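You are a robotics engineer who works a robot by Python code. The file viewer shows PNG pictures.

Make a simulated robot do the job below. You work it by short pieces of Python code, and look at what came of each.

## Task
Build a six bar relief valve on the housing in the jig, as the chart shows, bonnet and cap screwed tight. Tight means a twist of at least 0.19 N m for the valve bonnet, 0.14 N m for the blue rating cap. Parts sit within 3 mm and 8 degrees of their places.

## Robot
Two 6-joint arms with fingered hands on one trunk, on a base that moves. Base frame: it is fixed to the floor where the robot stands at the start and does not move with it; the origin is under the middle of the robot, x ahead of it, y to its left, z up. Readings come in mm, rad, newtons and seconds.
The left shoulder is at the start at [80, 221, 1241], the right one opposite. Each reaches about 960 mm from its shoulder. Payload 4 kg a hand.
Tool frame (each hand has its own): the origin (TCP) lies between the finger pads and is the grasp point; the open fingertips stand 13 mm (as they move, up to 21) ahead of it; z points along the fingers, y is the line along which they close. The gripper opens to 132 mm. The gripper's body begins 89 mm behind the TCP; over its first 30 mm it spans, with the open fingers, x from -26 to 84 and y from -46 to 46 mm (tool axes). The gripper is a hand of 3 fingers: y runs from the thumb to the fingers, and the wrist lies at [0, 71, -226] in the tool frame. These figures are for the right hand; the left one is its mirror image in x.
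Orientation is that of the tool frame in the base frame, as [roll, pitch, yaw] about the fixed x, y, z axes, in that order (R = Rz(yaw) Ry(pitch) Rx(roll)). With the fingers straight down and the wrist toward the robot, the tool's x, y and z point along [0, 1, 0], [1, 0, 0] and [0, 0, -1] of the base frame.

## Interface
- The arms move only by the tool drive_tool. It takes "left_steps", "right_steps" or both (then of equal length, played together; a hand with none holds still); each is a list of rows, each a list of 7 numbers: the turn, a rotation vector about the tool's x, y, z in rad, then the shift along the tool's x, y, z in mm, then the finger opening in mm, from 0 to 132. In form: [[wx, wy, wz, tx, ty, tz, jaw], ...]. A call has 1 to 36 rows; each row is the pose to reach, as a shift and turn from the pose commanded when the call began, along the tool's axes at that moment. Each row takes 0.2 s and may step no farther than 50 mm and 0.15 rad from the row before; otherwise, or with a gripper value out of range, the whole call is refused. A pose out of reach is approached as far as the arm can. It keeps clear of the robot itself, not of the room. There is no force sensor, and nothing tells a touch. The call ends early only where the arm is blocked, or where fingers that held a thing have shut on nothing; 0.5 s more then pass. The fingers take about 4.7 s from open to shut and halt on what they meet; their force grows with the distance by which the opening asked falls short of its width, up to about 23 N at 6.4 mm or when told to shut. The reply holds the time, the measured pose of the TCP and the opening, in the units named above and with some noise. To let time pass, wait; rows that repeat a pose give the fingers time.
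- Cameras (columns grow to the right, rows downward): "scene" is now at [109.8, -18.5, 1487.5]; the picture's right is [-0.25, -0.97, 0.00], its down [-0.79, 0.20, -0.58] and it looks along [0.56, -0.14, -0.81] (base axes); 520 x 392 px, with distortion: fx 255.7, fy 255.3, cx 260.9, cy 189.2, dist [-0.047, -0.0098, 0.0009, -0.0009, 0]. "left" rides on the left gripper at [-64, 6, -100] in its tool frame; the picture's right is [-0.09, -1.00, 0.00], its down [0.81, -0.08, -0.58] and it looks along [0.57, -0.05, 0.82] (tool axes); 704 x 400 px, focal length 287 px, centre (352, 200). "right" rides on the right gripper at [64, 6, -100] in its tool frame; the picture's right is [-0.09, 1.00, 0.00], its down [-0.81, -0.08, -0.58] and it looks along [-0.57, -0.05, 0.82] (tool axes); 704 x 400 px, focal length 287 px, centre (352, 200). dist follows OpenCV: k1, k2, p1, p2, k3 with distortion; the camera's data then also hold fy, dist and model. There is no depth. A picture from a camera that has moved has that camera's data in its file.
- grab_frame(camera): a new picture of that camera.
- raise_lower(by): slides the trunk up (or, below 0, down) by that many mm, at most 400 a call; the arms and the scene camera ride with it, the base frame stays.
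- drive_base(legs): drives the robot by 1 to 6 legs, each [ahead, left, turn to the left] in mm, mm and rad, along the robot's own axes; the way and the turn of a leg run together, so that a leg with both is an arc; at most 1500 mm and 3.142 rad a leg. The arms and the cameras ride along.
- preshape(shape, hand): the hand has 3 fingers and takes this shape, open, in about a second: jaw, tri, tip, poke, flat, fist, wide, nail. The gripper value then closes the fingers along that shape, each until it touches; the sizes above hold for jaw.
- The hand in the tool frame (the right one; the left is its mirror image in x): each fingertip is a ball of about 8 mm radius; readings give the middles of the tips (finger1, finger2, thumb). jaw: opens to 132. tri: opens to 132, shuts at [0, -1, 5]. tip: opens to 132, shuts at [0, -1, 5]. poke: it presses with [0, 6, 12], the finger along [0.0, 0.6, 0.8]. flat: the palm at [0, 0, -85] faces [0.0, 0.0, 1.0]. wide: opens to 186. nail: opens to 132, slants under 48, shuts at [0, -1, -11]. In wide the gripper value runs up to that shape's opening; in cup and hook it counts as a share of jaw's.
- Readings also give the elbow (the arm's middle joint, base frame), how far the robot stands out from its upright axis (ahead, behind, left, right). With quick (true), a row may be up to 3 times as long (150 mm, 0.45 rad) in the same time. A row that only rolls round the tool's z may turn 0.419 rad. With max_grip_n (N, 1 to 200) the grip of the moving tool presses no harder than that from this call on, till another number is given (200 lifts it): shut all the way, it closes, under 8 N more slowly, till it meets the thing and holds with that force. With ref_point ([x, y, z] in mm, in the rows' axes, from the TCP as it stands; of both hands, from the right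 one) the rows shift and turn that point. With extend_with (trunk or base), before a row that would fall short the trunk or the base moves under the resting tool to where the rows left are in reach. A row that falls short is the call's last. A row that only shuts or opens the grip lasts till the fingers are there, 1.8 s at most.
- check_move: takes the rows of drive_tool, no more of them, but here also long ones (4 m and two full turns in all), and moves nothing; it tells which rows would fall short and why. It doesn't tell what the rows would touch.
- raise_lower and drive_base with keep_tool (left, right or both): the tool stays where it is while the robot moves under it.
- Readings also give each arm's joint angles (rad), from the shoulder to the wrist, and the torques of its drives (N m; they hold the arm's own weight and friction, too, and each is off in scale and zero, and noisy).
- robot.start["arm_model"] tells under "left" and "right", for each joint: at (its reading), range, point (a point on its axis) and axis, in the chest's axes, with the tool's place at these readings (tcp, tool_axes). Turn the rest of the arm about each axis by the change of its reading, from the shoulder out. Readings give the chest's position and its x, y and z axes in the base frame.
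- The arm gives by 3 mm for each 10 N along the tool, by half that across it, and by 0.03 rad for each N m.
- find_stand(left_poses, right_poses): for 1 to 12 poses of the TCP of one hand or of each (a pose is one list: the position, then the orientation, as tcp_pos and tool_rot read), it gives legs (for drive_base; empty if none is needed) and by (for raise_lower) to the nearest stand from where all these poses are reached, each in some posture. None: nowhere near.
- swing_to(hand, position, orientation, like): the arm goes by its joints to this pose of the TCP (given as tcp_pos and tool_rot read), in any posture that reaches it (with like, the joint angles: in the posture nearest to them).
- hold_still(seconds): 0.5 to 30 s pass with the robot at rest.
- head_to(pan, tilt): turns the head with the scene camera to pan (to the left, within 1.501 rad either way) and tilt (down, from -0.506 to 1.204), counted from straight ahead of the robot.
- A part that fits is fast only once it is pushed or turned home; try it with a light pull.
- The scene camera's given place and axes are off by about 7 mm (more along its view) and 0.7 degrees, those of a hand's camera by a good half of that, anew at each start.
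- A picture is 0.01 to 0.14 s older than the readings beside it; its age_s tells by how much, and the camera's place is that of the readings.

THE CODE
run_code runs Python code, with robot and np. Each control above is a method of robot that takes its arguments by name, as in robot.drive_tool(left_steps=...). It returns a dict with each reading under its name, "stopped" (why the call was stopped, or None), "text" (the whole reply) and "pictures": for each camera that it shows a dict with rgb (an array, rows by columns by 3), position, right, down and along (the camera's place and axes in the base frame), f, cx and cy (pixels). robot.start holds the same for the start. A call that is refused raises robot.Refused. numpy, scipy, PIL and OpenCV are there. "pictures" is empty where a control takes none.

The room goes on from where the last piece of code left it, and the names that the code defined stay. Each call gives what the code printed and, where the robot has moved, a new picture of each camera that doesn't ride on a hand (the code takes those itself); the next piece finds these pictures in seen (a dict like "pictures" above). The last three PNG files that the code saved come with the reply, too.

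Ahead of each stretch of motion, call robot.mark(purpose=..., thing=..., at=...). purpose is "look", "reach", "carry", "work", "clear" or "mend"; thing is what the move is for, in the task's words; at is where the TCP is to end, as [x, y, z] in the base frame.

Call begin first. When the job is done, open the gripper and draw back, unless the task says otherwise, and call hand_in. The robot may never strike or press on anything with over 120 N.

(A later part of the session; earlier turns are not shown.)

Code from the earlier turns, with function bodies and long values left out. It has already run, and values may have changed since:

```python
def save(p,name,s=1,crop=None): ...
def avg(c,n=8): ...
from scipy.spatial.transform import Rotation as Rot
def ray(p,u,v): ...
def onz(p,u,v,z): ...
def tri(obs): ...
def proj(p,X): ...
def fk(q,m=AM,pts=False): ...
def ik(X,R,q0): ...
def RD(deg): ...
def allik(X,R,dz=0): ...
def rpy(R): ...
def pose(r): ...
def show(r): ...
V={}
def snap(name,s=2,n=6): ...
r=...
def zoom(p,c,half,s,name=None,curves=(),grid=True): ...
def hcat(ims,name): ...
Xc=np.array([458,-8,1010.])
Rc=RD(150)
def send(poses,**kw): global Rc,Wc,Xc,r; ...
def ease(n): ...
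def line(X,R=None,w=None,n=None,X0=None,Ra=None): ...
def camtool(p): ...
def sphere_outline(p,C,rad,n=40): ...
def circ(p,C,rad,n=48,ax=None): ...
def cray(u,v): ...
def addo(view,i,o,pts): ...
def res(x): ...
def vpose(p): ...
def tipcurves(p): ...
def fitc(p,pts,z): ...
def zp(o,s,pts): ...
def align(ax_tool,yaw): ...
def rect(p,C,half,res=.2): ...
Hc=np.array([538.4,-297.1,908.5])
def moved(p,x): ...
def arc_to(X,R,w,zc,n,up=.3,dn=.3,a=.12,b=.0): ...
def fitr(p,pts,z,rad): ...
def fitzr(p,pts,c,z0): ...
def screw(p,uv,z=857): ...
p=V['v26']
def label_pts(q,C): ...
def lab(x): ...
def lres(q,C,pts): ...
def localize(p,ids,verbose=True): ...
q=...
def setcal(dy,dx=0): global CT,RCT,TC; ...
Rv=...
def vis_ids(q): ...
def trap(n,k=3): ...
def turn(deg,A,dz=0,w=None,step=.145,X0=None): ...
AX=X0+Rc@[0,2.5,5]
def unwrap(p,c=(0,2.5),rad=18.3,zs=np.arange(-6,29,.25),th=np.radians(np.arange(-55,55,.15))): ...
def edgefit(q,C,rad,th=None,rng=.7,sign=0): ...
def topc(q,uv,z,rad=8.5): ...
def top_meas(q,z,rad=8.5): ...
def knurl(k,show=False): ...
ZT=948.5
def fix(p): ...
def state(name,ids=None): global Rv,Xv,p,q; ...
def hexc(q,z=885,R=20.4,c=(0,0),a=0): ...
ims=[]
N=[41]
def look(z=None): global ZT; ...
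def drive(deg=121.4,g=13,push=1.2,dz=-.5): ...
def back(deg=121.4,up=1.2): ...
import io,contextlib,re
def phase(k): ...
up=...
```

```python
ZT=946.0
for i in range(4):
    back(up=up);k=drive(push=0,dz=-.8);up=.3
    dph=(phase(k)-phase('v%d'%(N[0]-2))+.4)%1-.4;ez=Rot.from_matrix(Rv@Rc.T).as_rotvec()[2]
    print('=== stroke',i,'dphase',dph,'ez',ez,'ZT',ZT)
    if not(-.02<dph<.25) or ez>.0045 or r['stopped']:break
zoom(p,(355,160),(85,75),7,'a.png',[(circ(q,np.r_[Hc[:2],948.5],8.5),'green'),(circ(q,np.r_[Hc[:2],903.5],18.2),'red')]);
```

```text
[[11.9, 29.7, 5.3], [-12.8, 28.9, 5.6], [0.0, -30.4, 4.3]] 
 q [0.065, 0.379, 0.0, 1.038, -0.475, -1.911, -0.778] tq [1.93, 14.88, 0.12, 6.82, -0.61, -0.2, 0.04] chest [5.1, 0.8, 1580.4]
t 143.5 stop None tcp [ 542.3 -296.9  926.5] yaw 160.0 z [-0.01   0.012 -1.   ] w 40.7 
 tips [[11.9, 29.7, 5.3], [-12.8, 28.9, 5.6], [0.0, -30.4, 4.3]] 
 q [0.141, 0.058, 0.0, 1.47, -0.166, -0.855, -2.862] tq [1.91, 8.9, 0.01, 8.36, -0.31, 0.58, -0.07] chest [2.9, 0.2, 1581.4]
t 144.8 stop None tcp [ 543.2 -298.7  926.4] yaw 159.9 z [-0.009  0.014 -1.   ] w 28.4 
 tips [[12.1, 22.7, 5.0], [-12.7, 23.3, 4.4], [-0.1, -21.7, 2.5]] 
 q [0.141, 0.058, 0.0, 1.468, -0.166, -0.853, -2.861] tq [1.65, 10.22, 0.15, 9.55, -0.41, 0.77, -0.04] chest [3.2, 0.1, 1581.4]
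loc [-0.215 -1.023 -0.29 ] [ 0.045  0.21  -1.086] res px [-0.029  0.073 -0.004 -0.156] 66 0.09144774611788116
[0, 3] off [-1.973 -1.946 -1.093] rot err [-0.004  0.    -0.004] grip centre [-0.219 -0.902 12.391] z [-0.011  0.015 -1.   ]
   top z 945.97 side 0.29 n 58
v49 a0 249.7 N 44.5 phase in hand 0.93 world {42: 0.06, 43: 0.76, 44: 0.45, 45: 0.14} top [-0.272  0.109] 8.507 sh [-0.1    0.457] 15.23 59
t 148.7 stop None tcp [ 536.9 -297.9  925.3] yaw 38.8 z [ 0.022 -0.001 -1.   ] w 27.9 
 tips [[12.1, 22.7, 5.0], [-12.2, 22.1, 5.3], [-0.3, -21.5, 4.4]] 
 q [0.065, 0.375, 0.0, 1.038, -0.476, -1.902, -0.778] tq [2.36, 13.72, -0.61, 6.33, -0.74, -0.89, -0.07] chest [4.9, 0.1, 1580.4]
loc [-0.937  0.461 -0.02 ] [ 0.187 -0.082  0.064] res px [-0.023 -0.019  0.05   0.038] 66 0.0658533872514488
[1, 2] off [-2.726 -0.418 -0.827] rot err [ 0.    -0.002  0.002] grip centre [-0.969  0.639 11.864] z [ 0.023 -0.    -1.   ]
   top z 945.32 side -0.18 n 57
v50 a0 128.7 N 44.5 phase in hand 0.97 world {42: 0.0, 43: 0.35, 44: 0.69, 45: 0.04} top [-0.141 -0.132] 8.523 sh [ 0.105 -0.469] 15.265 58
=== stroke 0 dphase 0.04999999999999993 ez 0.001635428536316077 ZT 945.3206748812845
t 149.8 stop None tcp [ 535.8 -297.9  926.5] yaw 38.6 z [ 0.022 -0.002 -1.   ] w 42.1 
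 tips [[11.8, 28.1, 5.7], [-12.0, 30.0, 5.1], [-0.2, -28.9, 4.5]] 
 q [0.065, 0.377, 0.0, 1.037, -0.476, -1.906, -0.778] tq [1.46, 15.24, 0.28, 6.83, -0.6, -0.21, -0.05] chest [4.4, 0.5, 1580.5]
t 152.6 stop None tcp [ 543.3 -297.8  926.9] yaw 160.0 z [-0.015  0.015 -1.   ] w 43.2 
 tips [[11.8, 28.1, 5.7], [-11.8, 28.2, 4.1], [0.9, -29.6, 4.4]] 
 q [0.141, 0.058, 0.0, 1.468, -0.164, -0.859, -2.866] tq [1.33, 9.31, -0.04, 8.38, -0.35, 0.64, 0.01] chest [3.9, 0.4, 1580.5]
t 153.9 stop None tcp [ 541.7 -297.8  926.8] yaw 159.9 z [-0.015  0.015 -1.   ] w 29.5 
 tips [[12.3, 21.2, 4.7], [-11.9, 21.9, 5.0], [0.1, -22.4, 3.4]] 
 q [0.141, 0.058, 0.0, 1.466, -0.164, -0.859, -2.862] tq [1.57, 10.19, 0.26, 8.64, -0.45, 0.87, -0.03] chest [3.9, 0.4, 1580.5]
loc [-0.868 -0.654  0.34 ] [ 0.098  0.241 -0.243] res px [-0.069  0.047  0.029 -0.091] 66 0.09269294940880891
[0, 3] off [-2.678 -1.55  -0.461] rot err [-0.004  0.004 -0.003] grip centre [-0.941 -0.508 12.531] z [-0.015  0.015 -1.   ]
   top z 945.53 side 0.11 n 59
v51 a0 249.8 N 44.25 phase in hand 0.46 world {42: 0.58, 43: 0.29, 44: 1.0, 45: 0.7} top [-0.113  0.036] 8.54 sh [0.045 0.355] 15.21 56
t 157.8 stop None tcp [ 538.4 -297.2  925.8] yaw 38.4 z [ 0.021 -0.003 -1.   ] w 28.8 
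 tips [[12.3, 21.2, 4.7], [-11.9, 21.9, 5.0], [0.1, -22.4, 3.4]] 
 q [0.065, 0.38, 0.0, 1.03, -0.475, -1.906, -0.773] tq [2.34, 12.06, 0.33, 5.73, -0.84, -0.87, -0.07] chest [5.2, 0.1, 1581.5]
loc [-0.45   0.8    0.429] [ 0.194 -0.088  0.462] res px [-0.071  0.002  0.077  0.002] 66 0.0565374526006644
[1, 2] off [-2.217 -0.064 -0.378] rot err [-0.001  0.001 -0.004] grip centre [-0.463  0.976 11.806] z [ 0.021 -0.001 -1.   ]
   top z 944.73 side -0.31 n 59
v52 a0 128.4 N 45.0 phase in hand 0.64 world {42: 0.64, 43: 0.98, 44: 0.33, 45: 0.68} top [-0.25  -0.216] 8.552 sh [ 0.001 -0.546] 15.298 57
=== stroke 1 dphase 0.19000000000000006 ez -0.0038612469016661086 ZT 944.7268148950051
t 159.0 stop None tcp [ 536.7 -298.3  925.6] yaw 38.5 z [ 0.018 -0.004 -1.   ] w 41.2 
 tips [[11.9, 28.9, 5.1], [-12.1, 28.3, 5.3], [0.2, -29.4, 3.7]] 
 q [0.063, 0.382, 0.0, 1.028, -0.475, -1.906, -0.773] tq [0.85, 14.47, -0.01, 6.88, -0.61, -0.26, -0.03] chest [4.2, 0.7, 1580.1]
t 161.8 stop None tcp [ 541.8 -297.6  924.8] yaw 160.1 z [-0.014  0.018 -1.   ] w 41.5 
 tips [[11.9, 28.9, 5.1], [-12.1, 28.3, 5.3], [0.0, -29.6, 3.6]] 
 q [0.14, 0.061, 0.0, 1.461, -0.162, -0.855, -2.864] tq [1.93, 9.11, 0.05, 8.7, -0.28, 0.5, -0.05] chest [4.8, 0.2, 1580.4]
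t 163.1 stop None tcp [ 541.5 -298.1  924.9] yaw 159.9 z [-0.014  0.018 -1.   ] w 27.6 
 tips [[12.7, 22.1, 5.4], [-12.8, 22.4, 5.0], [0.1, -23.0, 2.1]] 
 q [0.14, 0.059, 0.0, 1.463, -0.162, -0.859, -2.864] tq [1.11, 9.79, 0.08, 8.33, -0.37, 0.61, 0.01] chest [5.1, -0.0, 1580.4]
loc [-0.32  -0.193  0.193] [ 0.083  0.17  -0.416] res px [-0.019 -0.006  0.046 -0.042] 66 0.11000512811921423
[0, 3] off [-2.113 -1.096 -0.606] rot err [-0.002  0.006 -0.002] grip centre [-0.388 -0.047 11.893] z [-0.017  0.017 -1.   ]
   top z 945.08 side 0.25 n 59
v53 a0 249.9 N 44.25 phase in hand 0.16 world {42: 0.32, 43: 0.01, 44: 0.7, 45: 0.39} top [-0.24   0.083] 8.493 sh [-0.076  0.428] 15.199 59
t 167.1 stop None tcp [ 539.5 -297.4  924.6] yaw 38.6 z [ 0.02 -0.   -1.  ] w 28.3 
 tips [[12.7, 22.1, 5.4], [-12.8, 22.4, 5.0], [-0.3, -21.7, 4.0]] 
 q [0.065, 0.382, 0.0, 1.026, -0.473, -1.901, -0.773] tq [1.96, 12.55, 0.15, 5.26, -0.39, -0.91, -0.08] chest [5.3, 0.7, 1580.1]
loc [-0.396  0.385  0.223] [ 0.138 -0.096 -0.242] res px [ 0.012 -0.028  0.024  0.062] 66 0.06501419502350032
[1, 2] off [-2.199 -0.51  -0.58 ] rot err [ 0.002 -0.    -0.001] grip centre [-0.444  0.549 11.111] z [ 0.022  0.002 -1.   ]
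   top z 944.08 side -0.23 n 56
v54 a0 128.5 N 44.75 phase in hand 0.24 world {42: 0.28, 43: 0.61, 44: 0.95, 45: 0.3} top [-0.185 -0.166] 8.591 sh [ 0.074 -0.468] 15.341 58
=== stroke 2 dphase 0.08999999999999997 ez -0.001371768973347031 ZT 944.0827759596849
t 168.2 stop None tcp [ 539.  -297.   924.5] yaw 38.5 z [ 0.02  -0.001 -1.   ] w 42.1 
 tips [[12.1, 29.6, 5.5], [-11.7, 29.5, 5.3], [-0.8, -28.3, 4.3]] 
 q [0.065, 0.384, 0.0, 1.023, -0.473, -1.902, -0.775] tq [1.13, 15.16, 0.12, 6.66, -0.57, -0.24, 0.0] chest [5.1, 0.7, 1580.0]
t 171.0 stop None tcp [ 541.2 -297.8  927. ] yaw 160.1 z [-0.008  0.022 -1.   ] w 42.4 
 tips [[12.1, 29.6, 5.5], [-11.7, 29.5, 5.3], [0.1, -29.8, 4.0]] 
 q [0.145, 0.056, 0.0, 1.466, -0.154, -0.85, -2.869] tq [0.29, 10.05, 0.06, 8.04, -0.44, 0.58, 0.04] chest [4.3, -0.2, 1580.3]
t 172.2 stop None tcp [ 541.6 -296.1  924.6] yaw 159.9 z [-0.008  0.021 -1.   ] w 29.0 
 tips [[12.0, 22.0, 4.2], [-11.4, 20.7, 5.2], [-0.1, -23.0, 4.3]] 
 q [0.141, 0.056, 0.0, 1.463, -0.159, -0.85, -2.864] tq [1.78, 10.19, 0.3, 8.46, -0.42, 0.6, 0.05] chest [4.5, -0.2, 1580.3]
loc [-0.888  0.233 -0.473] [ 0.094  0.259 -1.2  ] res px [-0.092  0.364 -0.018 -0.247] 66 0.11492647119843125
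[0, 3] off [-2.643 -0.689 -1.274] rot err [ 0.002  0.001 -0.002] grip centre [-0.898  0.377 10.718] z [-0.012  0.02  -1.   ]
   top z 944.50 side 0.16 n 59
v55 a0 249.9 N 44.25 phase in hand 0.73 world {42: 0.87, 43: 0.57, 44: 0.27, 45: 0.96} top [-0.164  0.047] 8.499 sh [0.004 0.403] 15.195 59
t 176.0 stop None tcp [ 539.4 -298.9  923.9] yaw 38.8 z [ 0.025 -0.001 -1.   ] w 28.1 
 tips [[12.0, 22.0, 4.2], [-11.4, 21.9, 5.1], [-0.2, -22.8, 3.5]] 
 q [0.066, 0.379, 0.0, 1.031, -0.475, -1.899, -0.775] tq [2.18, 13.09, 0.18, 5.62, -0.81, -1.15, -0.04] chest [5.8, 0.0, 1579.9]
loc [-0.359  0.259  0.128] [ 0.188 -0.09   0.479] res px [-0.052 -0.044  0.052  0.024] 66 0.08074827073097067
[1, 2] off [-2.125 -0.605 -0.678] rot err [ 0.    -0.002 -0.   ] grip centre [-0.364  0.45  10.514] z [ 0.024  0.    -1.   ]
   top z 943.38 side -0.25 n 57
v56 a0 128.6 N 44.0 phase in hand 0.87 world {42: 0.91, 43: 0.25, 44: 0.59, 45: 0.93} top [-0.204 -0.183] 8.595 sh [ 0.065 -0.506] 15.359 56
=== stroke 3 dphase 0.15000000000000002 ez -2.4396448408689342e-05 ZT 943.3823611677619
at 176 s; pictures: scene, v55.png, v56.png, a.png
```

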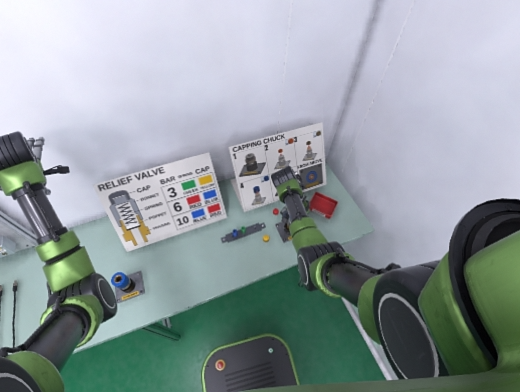

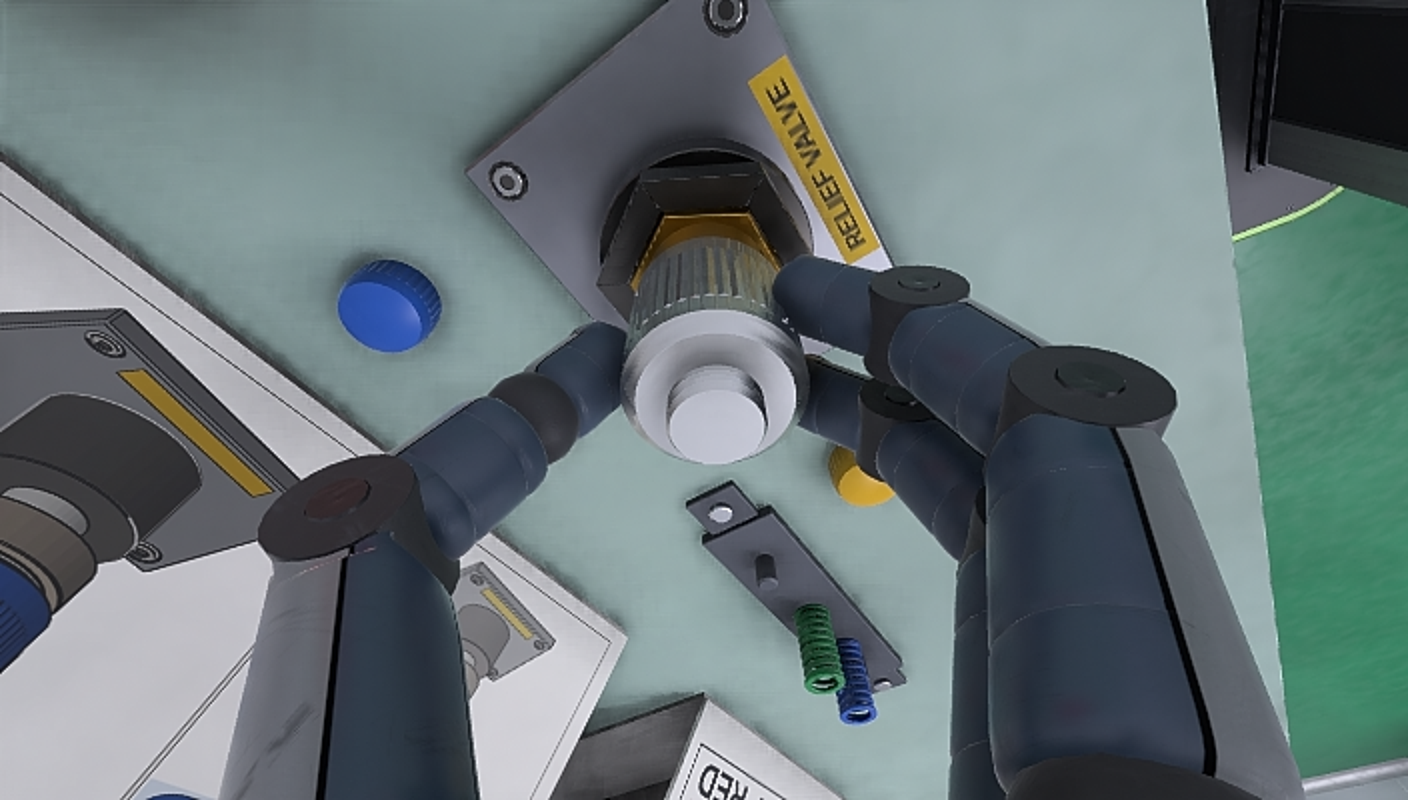

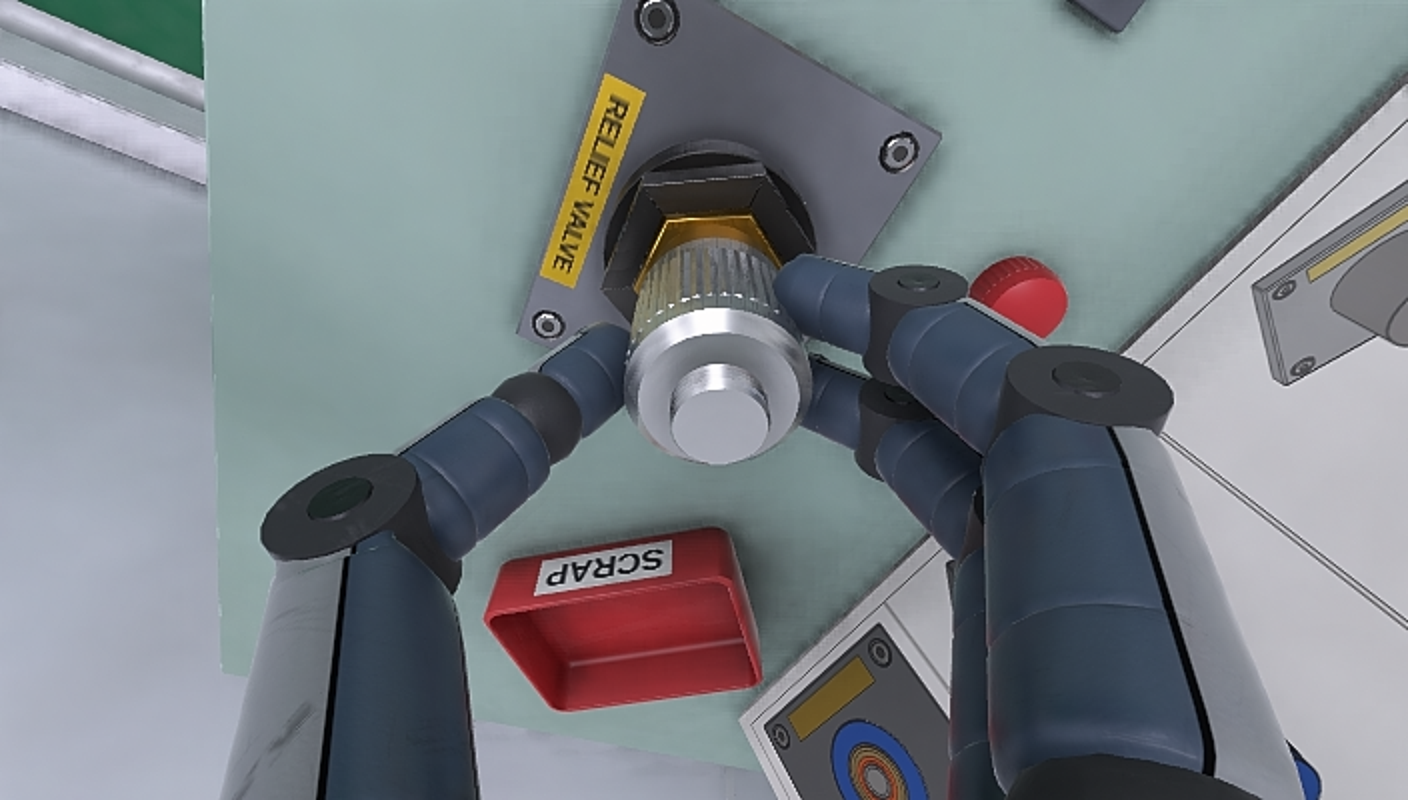

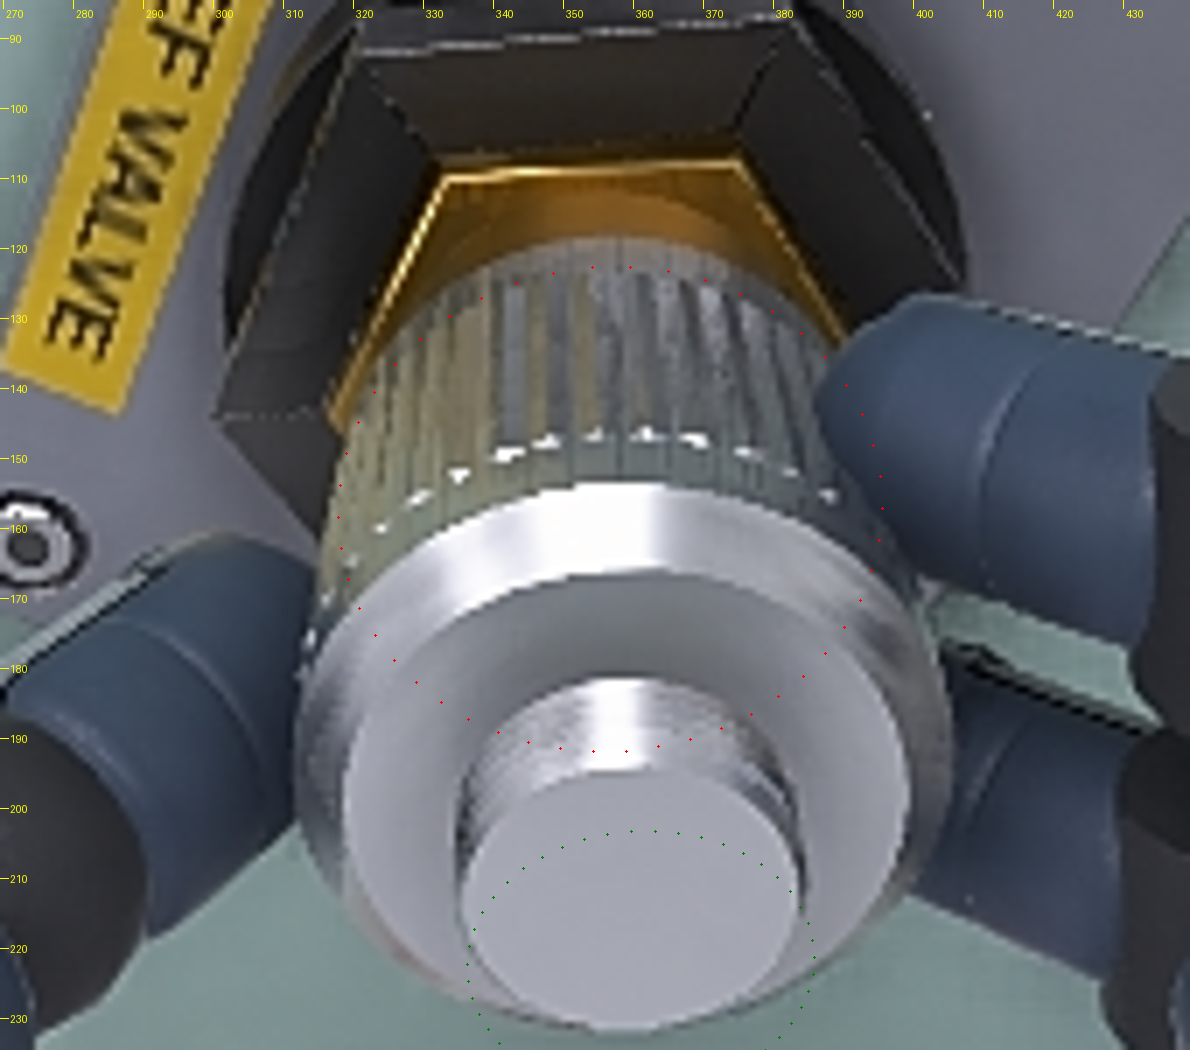

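```python
def part(deg,dz=-.4):
    k0='v%d'%(N[0]-1)
    send(turn(-deg,AX,dz));k=look()
    dph=(phase(k)-phase(k0)+.4)%1-.4;ez=Rot.from_matrix(Rv@Rc.T).as_rotvec()[2]
    print('=== dphase %.2f ez %.4f ZT %.2f'%(dph,ez,ZT))
    return not(-.08<dph<.22) or ez>.005 or bool(r['stopped'])
ZT=944.0;done=False
for i in range(2):
    back(up=.3);send([(Xc,Rc,0)],max_grip_n=13);look()
    for deg in (62.8,58.6):
        done=part(deg)
        if done:break
    if done:break
zoom(p,(355,160),(85,75),7,'a.png',[(circ(q,np.r_[Hc[:2],943.5],8.5),'green')]);
```

```text
t 177.3 stop None tcp [ 536.5 -297.2  924.6] yaw 38.6 z [ 0.021 -0.001 -1.   ] w 43.4 
 tips [[12.0, 29.7, 5.4], [-11.5, 29.9, 4.6], [0.1, -30.2, 4.2]] 
 q [0.065, 0.38, 0.0, 1.025, -0.475, -1.899, -0.773] tq [1.39, 14.77, -0.26, 6.84, -0.62, -0.22, -0.04] chest [4.6, 0.9, 1580.2]
t 180.0 stop None tcp [ 541.9 -297.   925.1] yaw 160.0 z [-0.01   0.021 -1.   ] w 42.1 
 tips [[11.9, 29.4, 5.2], [-11.5, 29.9, 4.6], [0.1, -30.2, 4.2]] 
 q [0.143, 0.058, 0.0, 1.463, -0.155, -0.852, -2.868] tq [1.89, 8.74, 0.07, 8.03, -0.34, 0.61, -0.02] chest [4.1, 0.7, 1580.2]
t 181.5 stop None tcp [ 541.9 -297.1  924.9] yaw 159.9 z [-0.01   0.022 -1.   ] w 27.6 
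 tips [[11.9, 21.3, 5.1], [-11.4, 22.6, 4.7], [0.2, -22.7, 3.9]] 
 q [0.143, 0.058, 0.0, 1.463, -0.154, -0.852, -2.866] tq [1.16, 8.57, -0.1, 8.1, -0.3, 0.61, -0.01] chest [4.2, 0.6, 1580.2]
loc [-0.541 -0.125  0.212] [ 0.201  0.328 -0.078] res px [-0.211  0.104  0.045 -0.146] 66 0.10368831011112738
[0, 3] off [-2.369 -1.007 -0.585] rot err [ 0.002 -0.001 -0.004] grip centre [-0.612  0.067 10.903] z [-0.01   0.021 -1.   ]
   top z 944.12 side 0.66 n 58
v57 a0 249.8 N 44.5 phase in hand 0.48 world {42: 0.64, 43: 0.33, 44: 0.01, 45: 0.7} top [-0.623  0.228] 8.472 sh [-0.424  0.542] 15.162 57
t 183.9 stop None tcp [ 540.6 -297.8  924.7] yaw 97.4 z [ 0.015  0.017 -1.   ] w 27.6 
 tips [[11.9, 21.3, 5.1], [-11.4, 22.6, 4.7], [0.2, -22.7, 3.9]] 
 q [0.024, 0.188, 0.0, 1.3, -0.684, -1.395, -1.625] tq [0.58, 11.94, 0.11, 7.65, -0.53, -0.04, 0.02] chest [4.4, 0.5, 1580.2]
loc [-0.634  0.469  0.351] [-0.077  0.032  0.483] res px [-0.004  0.068 -0.016 -0.074] 66 0.0722238947332938
[0, 1] off [-2.439 -0.407 -0.451] rot err [-0.003 -0.004  0.002] grip centre [-0.672  0.632 10.628] z [ 0.016  0.016 -1.   ]
   top z 943.39 side 0.85 n 52
v58 a0 187.3 N 44.0 phase in hand 0.64 world {42: 0.49, 43: 0.01, 44: 0.53, 45: 0.05} top [-0.092  0.821] 8.599 sh [0.397 0.854] 15.352 57
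=== dphase 0.17 ez 0.0017 ZT 943.39
t 186.4 stop None tcp [ 539.4 -296.8  924.7] yaw 38.8 z [ 0.023  0.001 -1.   ] w 27.5 
 tips [[11.9, 21.3, 5.1], [-11.4, 22.6, 4.7], [0.1, -21.1, 4.2]] 
 q [0.065, 0.38, 0.0, 1.028, -0.475, -1.899, -0.78] tq [0.58, 13.1, 0.13, 6.36, -0.21, -1.0, -0.1] chest [5.5, 0.5, 1581.7]
loc [-0.763  0.535  0.599] [ 0.18  -0.114 -1.213] res px [ 0.122 -0.05   0.012  0.136] 66 0.06187794273714327
[1, 2] off [-2.615 -0.392 -0.206] rot err [0.004 0.002 0.004] grip centre [-0.878  0.689 10.484] z [ 0.02   0.004 -1.   ]
   top z 942.87 side 0.01 n 57
v59 a0 128.8 N 44.0 phase in hand 0.9 world {42: 0.95, 43: 0.29, 44: 0.64, 45: 0.99} top [0.013 0.003] 8.654 sh [ 0.307 -0.333] 15.378 55
=== dphase 0.26 ez 0.0037 ZT 942.87
at 186 s; pictures: scene, v58.png, v59.png, a.png
```

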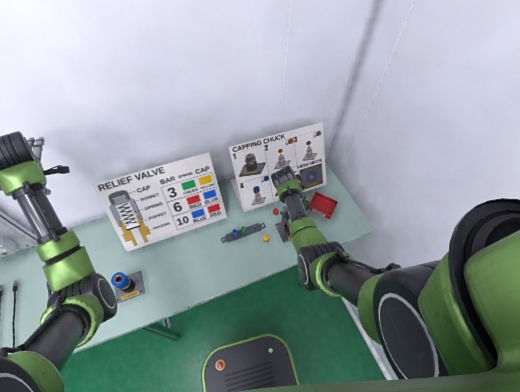

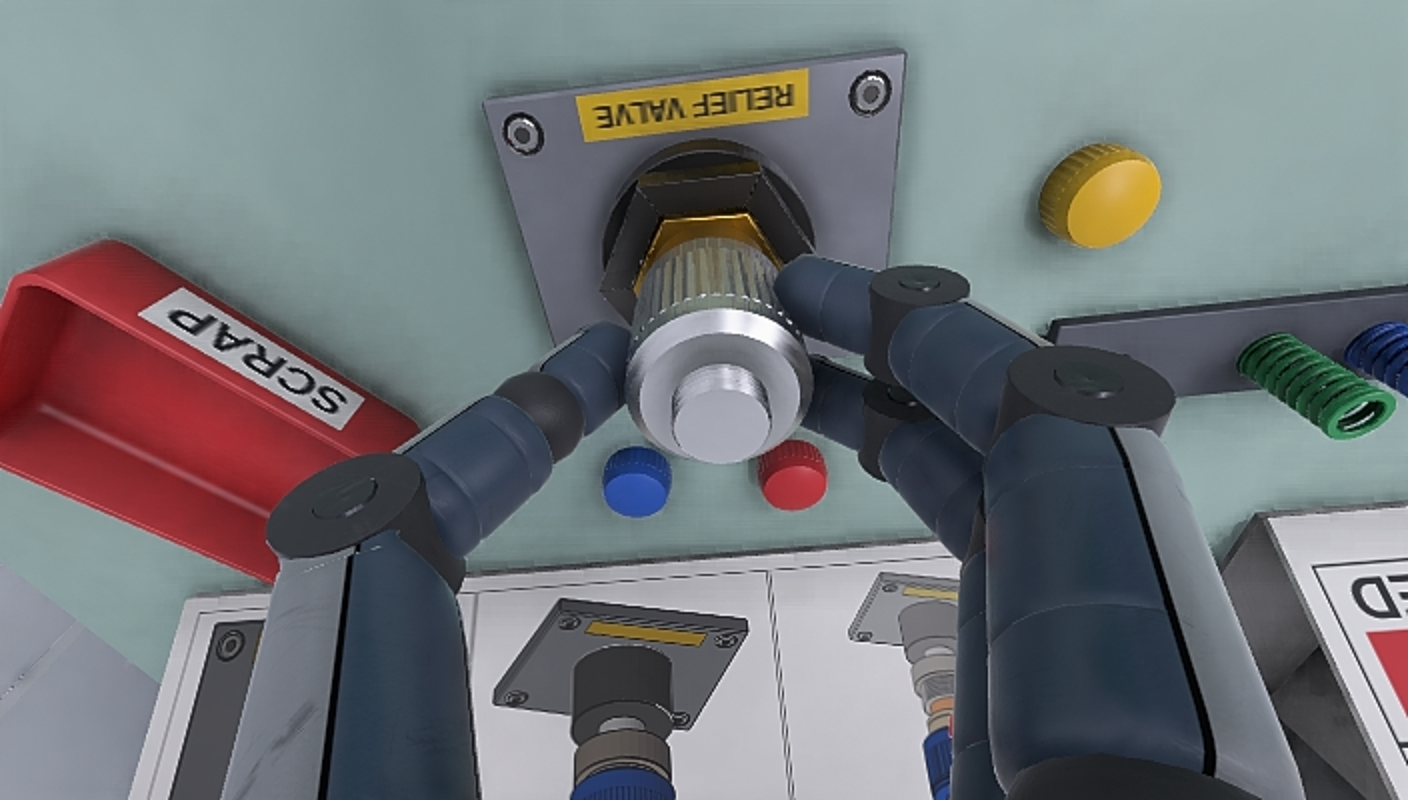

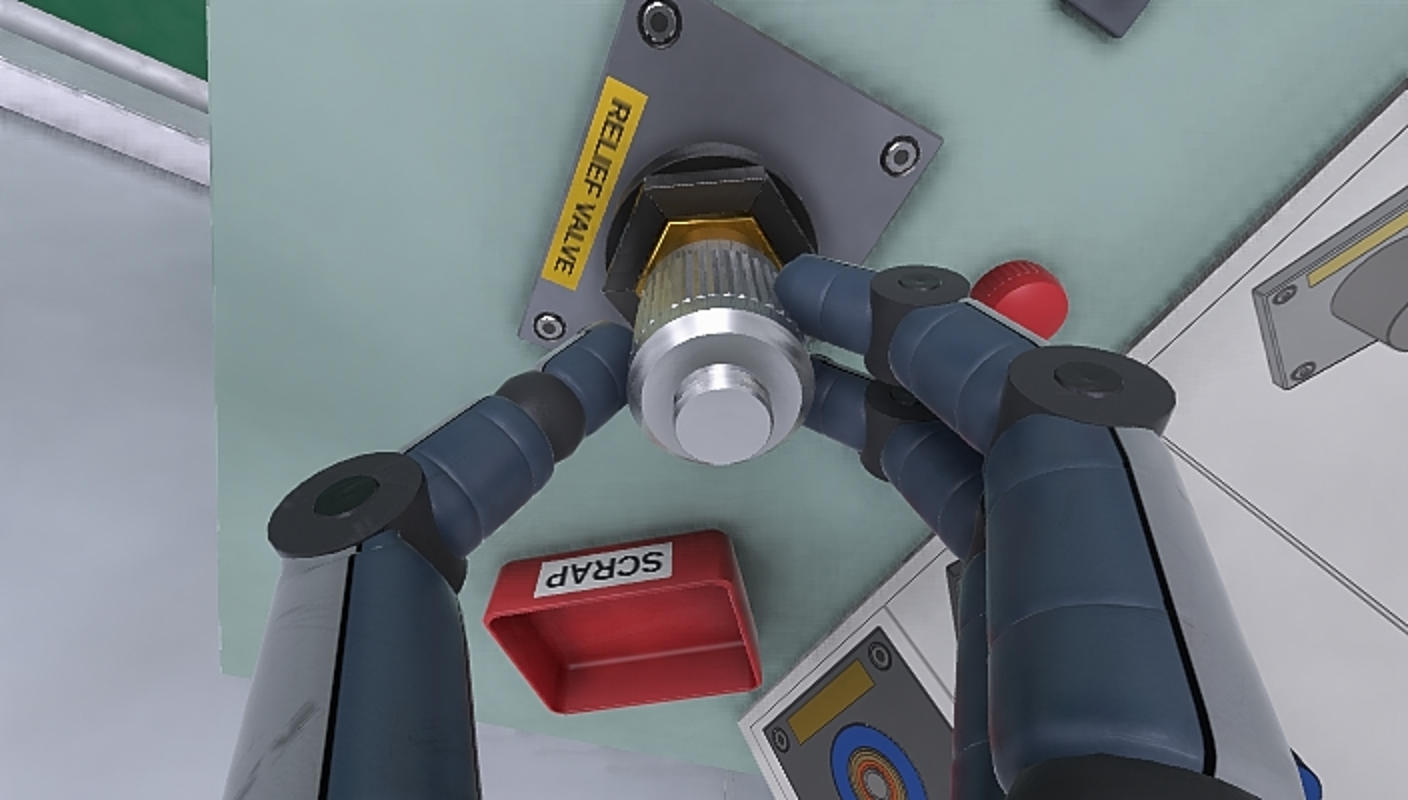

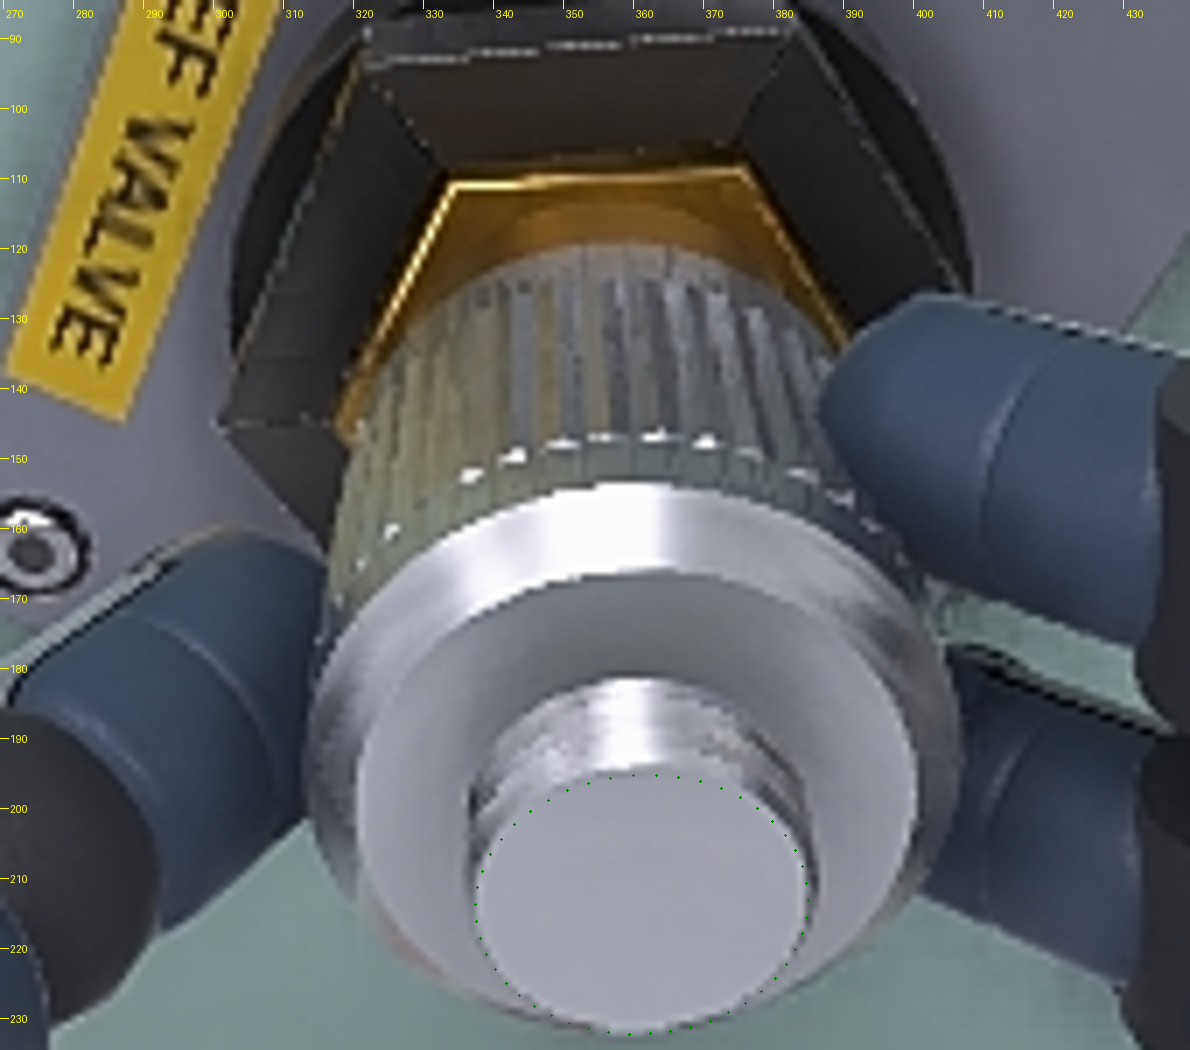

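```python
ZT=943.5
back(92,up=.5);snap('free130');send([(Xc,Rc,0)],max_grip_n=18);look()
robot.mark(purpose="work",thing="valve bonnet",at=Xc.tolist())
part(21,-.4)
zoom(p,(355,160),(85,75),7,'a.png',[(circ(q,np.r_[Hc[:2],943.5],8.5),'green')]);
```

```text
t 187.7 stop None tcp [ 537.8 -297.8  923.9] yaw 38.7 z [ 0.02   0.001 -1.   ] w 41.8 
 tips [[12.0, 29.8, 6.5], [-12.1, 30.9, 6.1], [-0.1, -30.2, 3.5]] 
 q [0.066, 0.382, 0.0, 1.021, -0.473, -1.899, -0.777] tq [0.9, 14.72, -0.08, 7.19, -0.58, -0.26, -0.02] chest [5.0, 0.6, 1581.3]
t 190.1 stop None tcp [ 541.4 -298.7  924.7] yaw 130.4 z [-0.003  0.022 -1.   ] w 41.5 
 tips [[12.0, 29.8, 6.5], [-12.1, 29.4, 5.5], [-0.1, -30.2, 3.5]] 
 q [0.07, 0.099, 0.0, 1.412, -0.534, -1.054, -2.183] tq [1.52, 9.32, 0.32, 8.13, -0.61, 0.36, 0.05] chest [4.5, 0.6, 1581.3]
t 191.4 stop None tcp [ 541.6 -298.4  924.6] yaw 130.4 z [-0.003  0.023 -1.   ] w 28.8 
 tips [[11.7, 21.5, 5.0], [-12.4, 21.8, 5.0], [-0.2, -22.1, 2.2]] 
 q [0.07, 0.099, 0.0, 1.412, -0.534, -1.056, -2.182] tq [1.31, 10.4, 0.04, 8.59, -0.58, 0.4, -0.01] chest [4.8, 0.3, 1581.3]
loc [-0.672 -0.25   0.043] [ 0.142  0.213 -0.204] res px [-0.058 -0.067  0.013  0.011  0.081 -0.034] 66 0.0897895924687726
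[0, 1, 3] off [-2.485 -1.146 -0.762] rot err [ 0.001  0.004 -0.005] grip centre [-0.745 -0.079 10.434] z [-0.005  0.023 -1.   ]
   top z 943.52 side 0.36 n 54
v60 a0 220.3 N 43.75 phase in hand 0.97 world {42: 0.68, 43: 0.28, 44: 0.89, 45: 0.5} top [-0.234  0.277] 8.511 sh [0.087 0.499] 15.199 54
t 192.8 stop None tcp [ 541.1 -298.7  923.5] yaw 110.4 z [ 0.005  0.025 -1.   ] w 28.2 
 tips [[11.5, 21.3, 5.1], [-12.4, 21.8, 5.0], [-0.2, -22.1, 2.2]] 
 q [0.038, 0.15, 0.0, 1.349, -0.648, -1.257, -1.831] tq [0.88, 11.9, 0.31, 7.79, -0.72, 0.11, 0.28] chest [4.7, 0.3, 1581.3]
loc [-0.838  0.206  0.262] [-0.027  0.039  0.518] res px [ 0.008  0.024  0.052 -0.143] 66 0.08111584798235649
[0, 1] off [-2.651 -0.665 -0.541] rot err [0.004 0.002 0.013] grip centre [-0.944  0.399 10.26 ] z [ 0.005  0.025 -1.   ]
   top z 943.36 side 0.30 n 53
v61 a0 200.3 N 43.75 phase in hand 0.63 world {42: 0.01, 43: 0.56, 44: 0.11, 45: 0.66} top [-0.063  0.289] 8.576 sh [0.343 0.458] 15.283 57
=== dphase -0.33 ez 0.0127 ZT 943.36
at 193 s; pictures: scene, v60.png, v61.png, a.png
```

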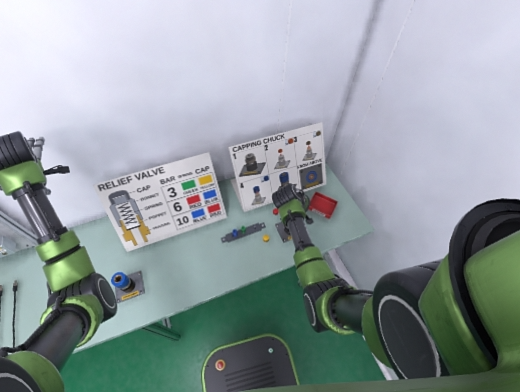

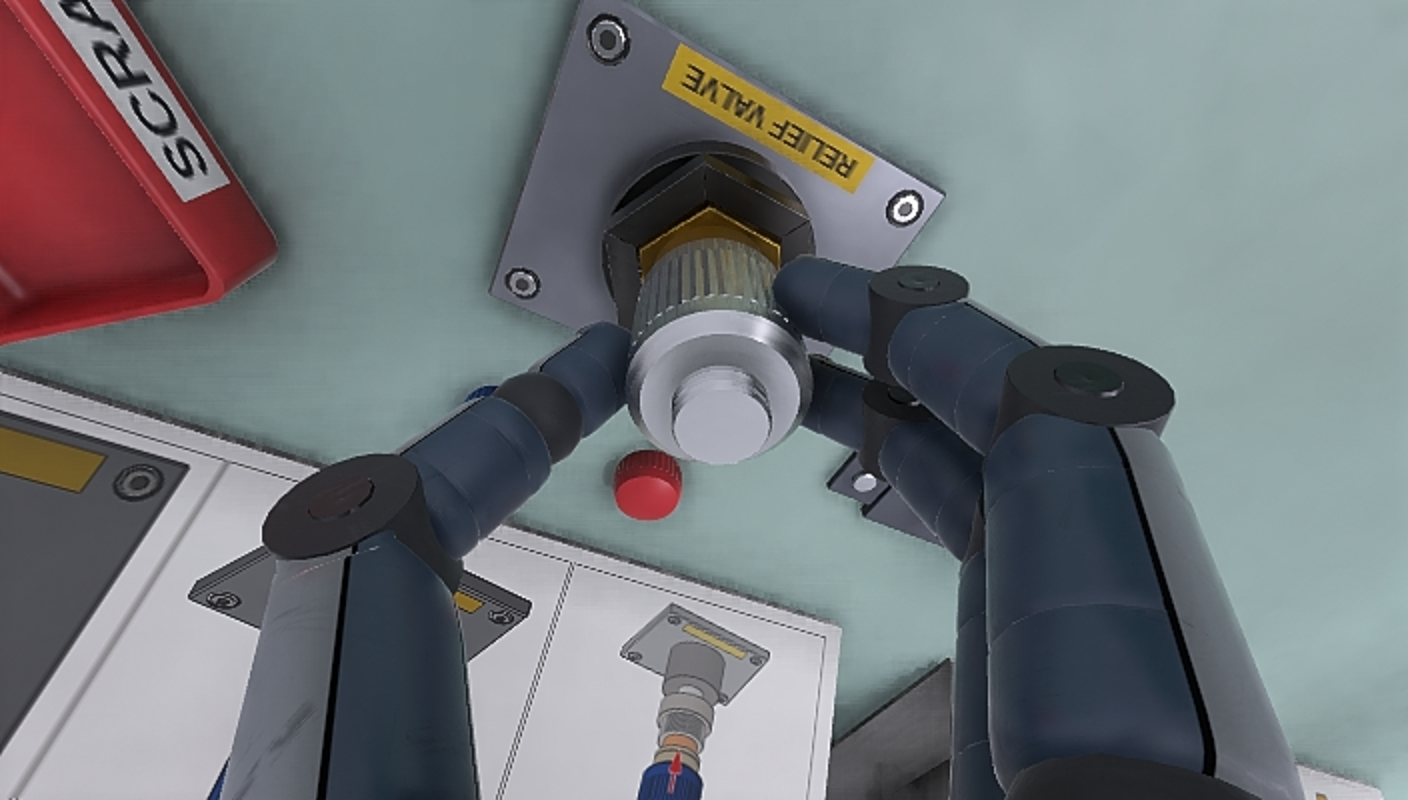

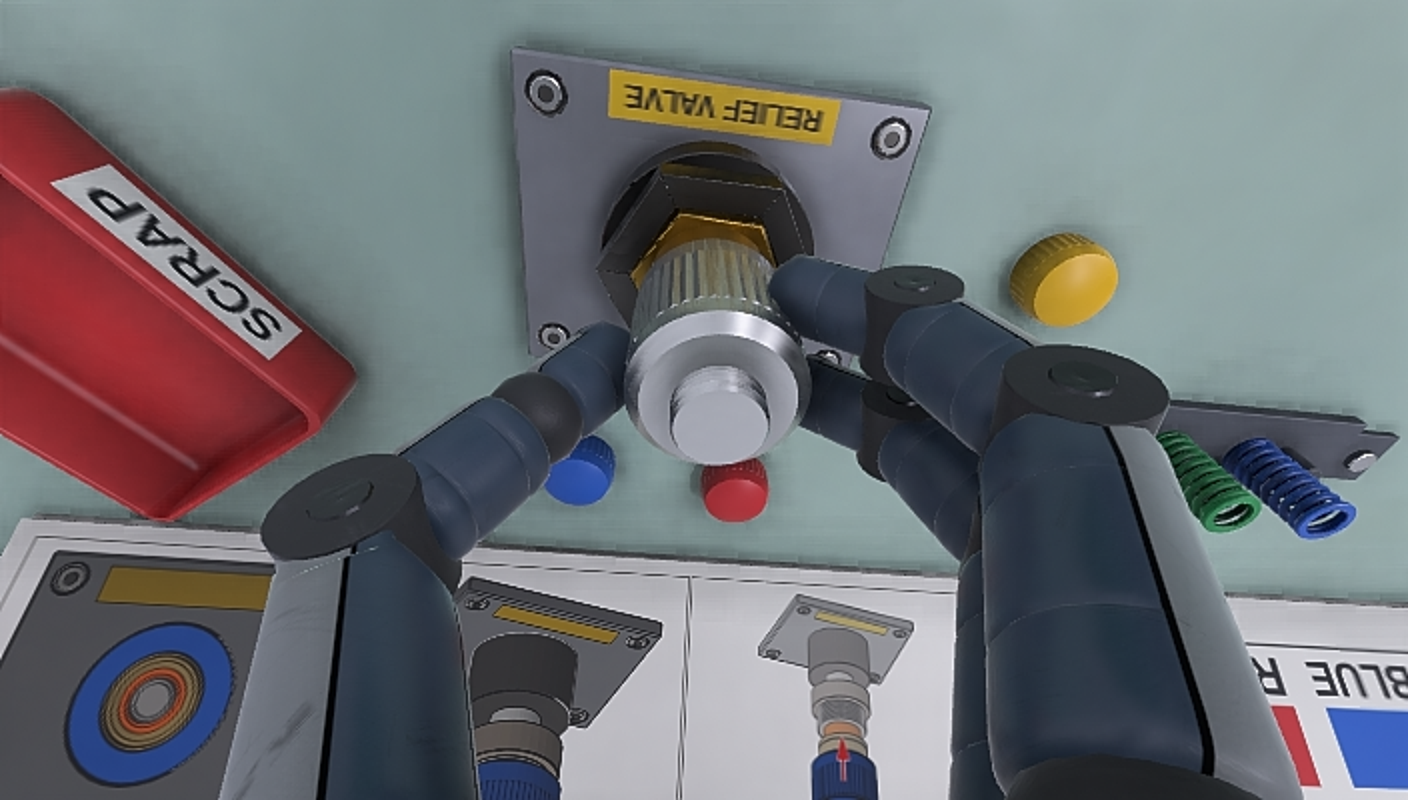

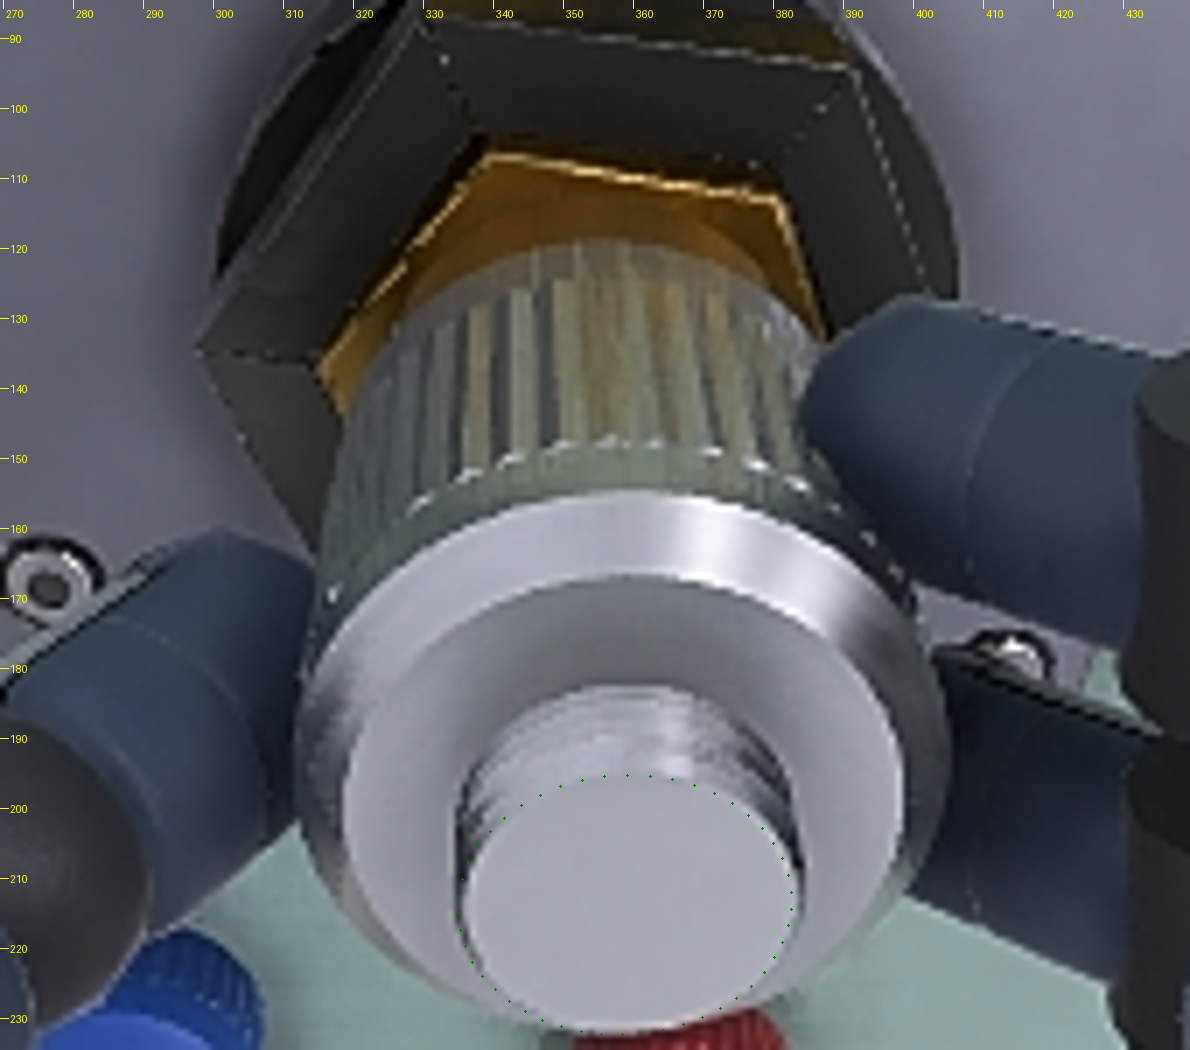

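```python
robot.mark(purpose="clear",thing="valve bonnet",at=Xc.tolist())
send([(Xc,Rc,46)]);look()
def bluefit(k):
    pp=fix(V[k]);qq=localize(pp,vis_ids(pp),False);return qq
qa,qb=bluefit('v55'),bluefit('v58')
cp,e=tri([(qa,190.5,156.5),(qb,318,247)]);print(cp,e)
hcat([zoom(qa,(195,153),(35,35),10,None,[(circ(qa,cp,11.5),'red'),(circ(qa,np.r_[cp[:2],850.5],13.5),'yellow')]),zoom(qb,(318,241),(35,35),10,None,[(circ(qb,cp,11.5),'red'),(circ(qb,np.r_[cp[:2],850.5],13.5),'yellow')])],'a.png')
for d in (140,150,160):print(d,*allik([cp[0]+2,cp[1],867],RD(d)))
```

```text
t 194.0 stop None tcp [ 541.6 -297.7  924.1] yaw 109.8 z [ 0.006  0.024 -1.   ] w 46.2 
 tips [[11.9, 30.6, 6.1], [-11.1, 29.7, 5.3], [0.5, -32.1, 3.6]] 
 q [0.038, 0.152, 0.0, 1.347, -0.651, -1.264, -1.82] tq [1.3, 10.29, 0.47, 7.73, -0.67, 0.24, -0.01] chest [4.5, 0.7, 1581.3]
loc [-0.655  0.662  0.672] [-0.005  0.037  0.089] res px [-0.033  0.004 -0.006 -0.065] 66 0.07550671495520882
[0, 1] off [-2.461 -0.233 -0.13 ] rot err [0.005 0.002 0.003] grip centre [-0.726  0.844 10.671] z [ 0.005  0.026 -1.   ]
   top z 943.35 side 0.08 n 53
v62 a0 199.8 N 44.0 phase in hand 0.68 world {42: 1.0, 43: 0.55, 44: 0.09, 45: 0.65} top [-0.028  0.073] 8.504 sh [0.37  0.234] 15.212 54
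[ 638.963 -321.902  861.531] [np.float64(0.8882158559755365), np.float64(0.8882158559755751)]
140 [ 0.11   0.505  0.     0.632 -0.649 -0.631 -2.12 ] [0.11  0.505 0.    0.632 2.493 0.632 1.021]
150 [ 0.132  0.474  0.     0.684 -0.487 -0.553 -2.412] [0.132 0.474 0.    0.684 2.655 0.553 0.73 ]
160 [ 0.155  0.457  0.     0.713 -0.263 -0.496 -2.76 ]
at 194 s; pictures: scene, v62.png, a.png
```

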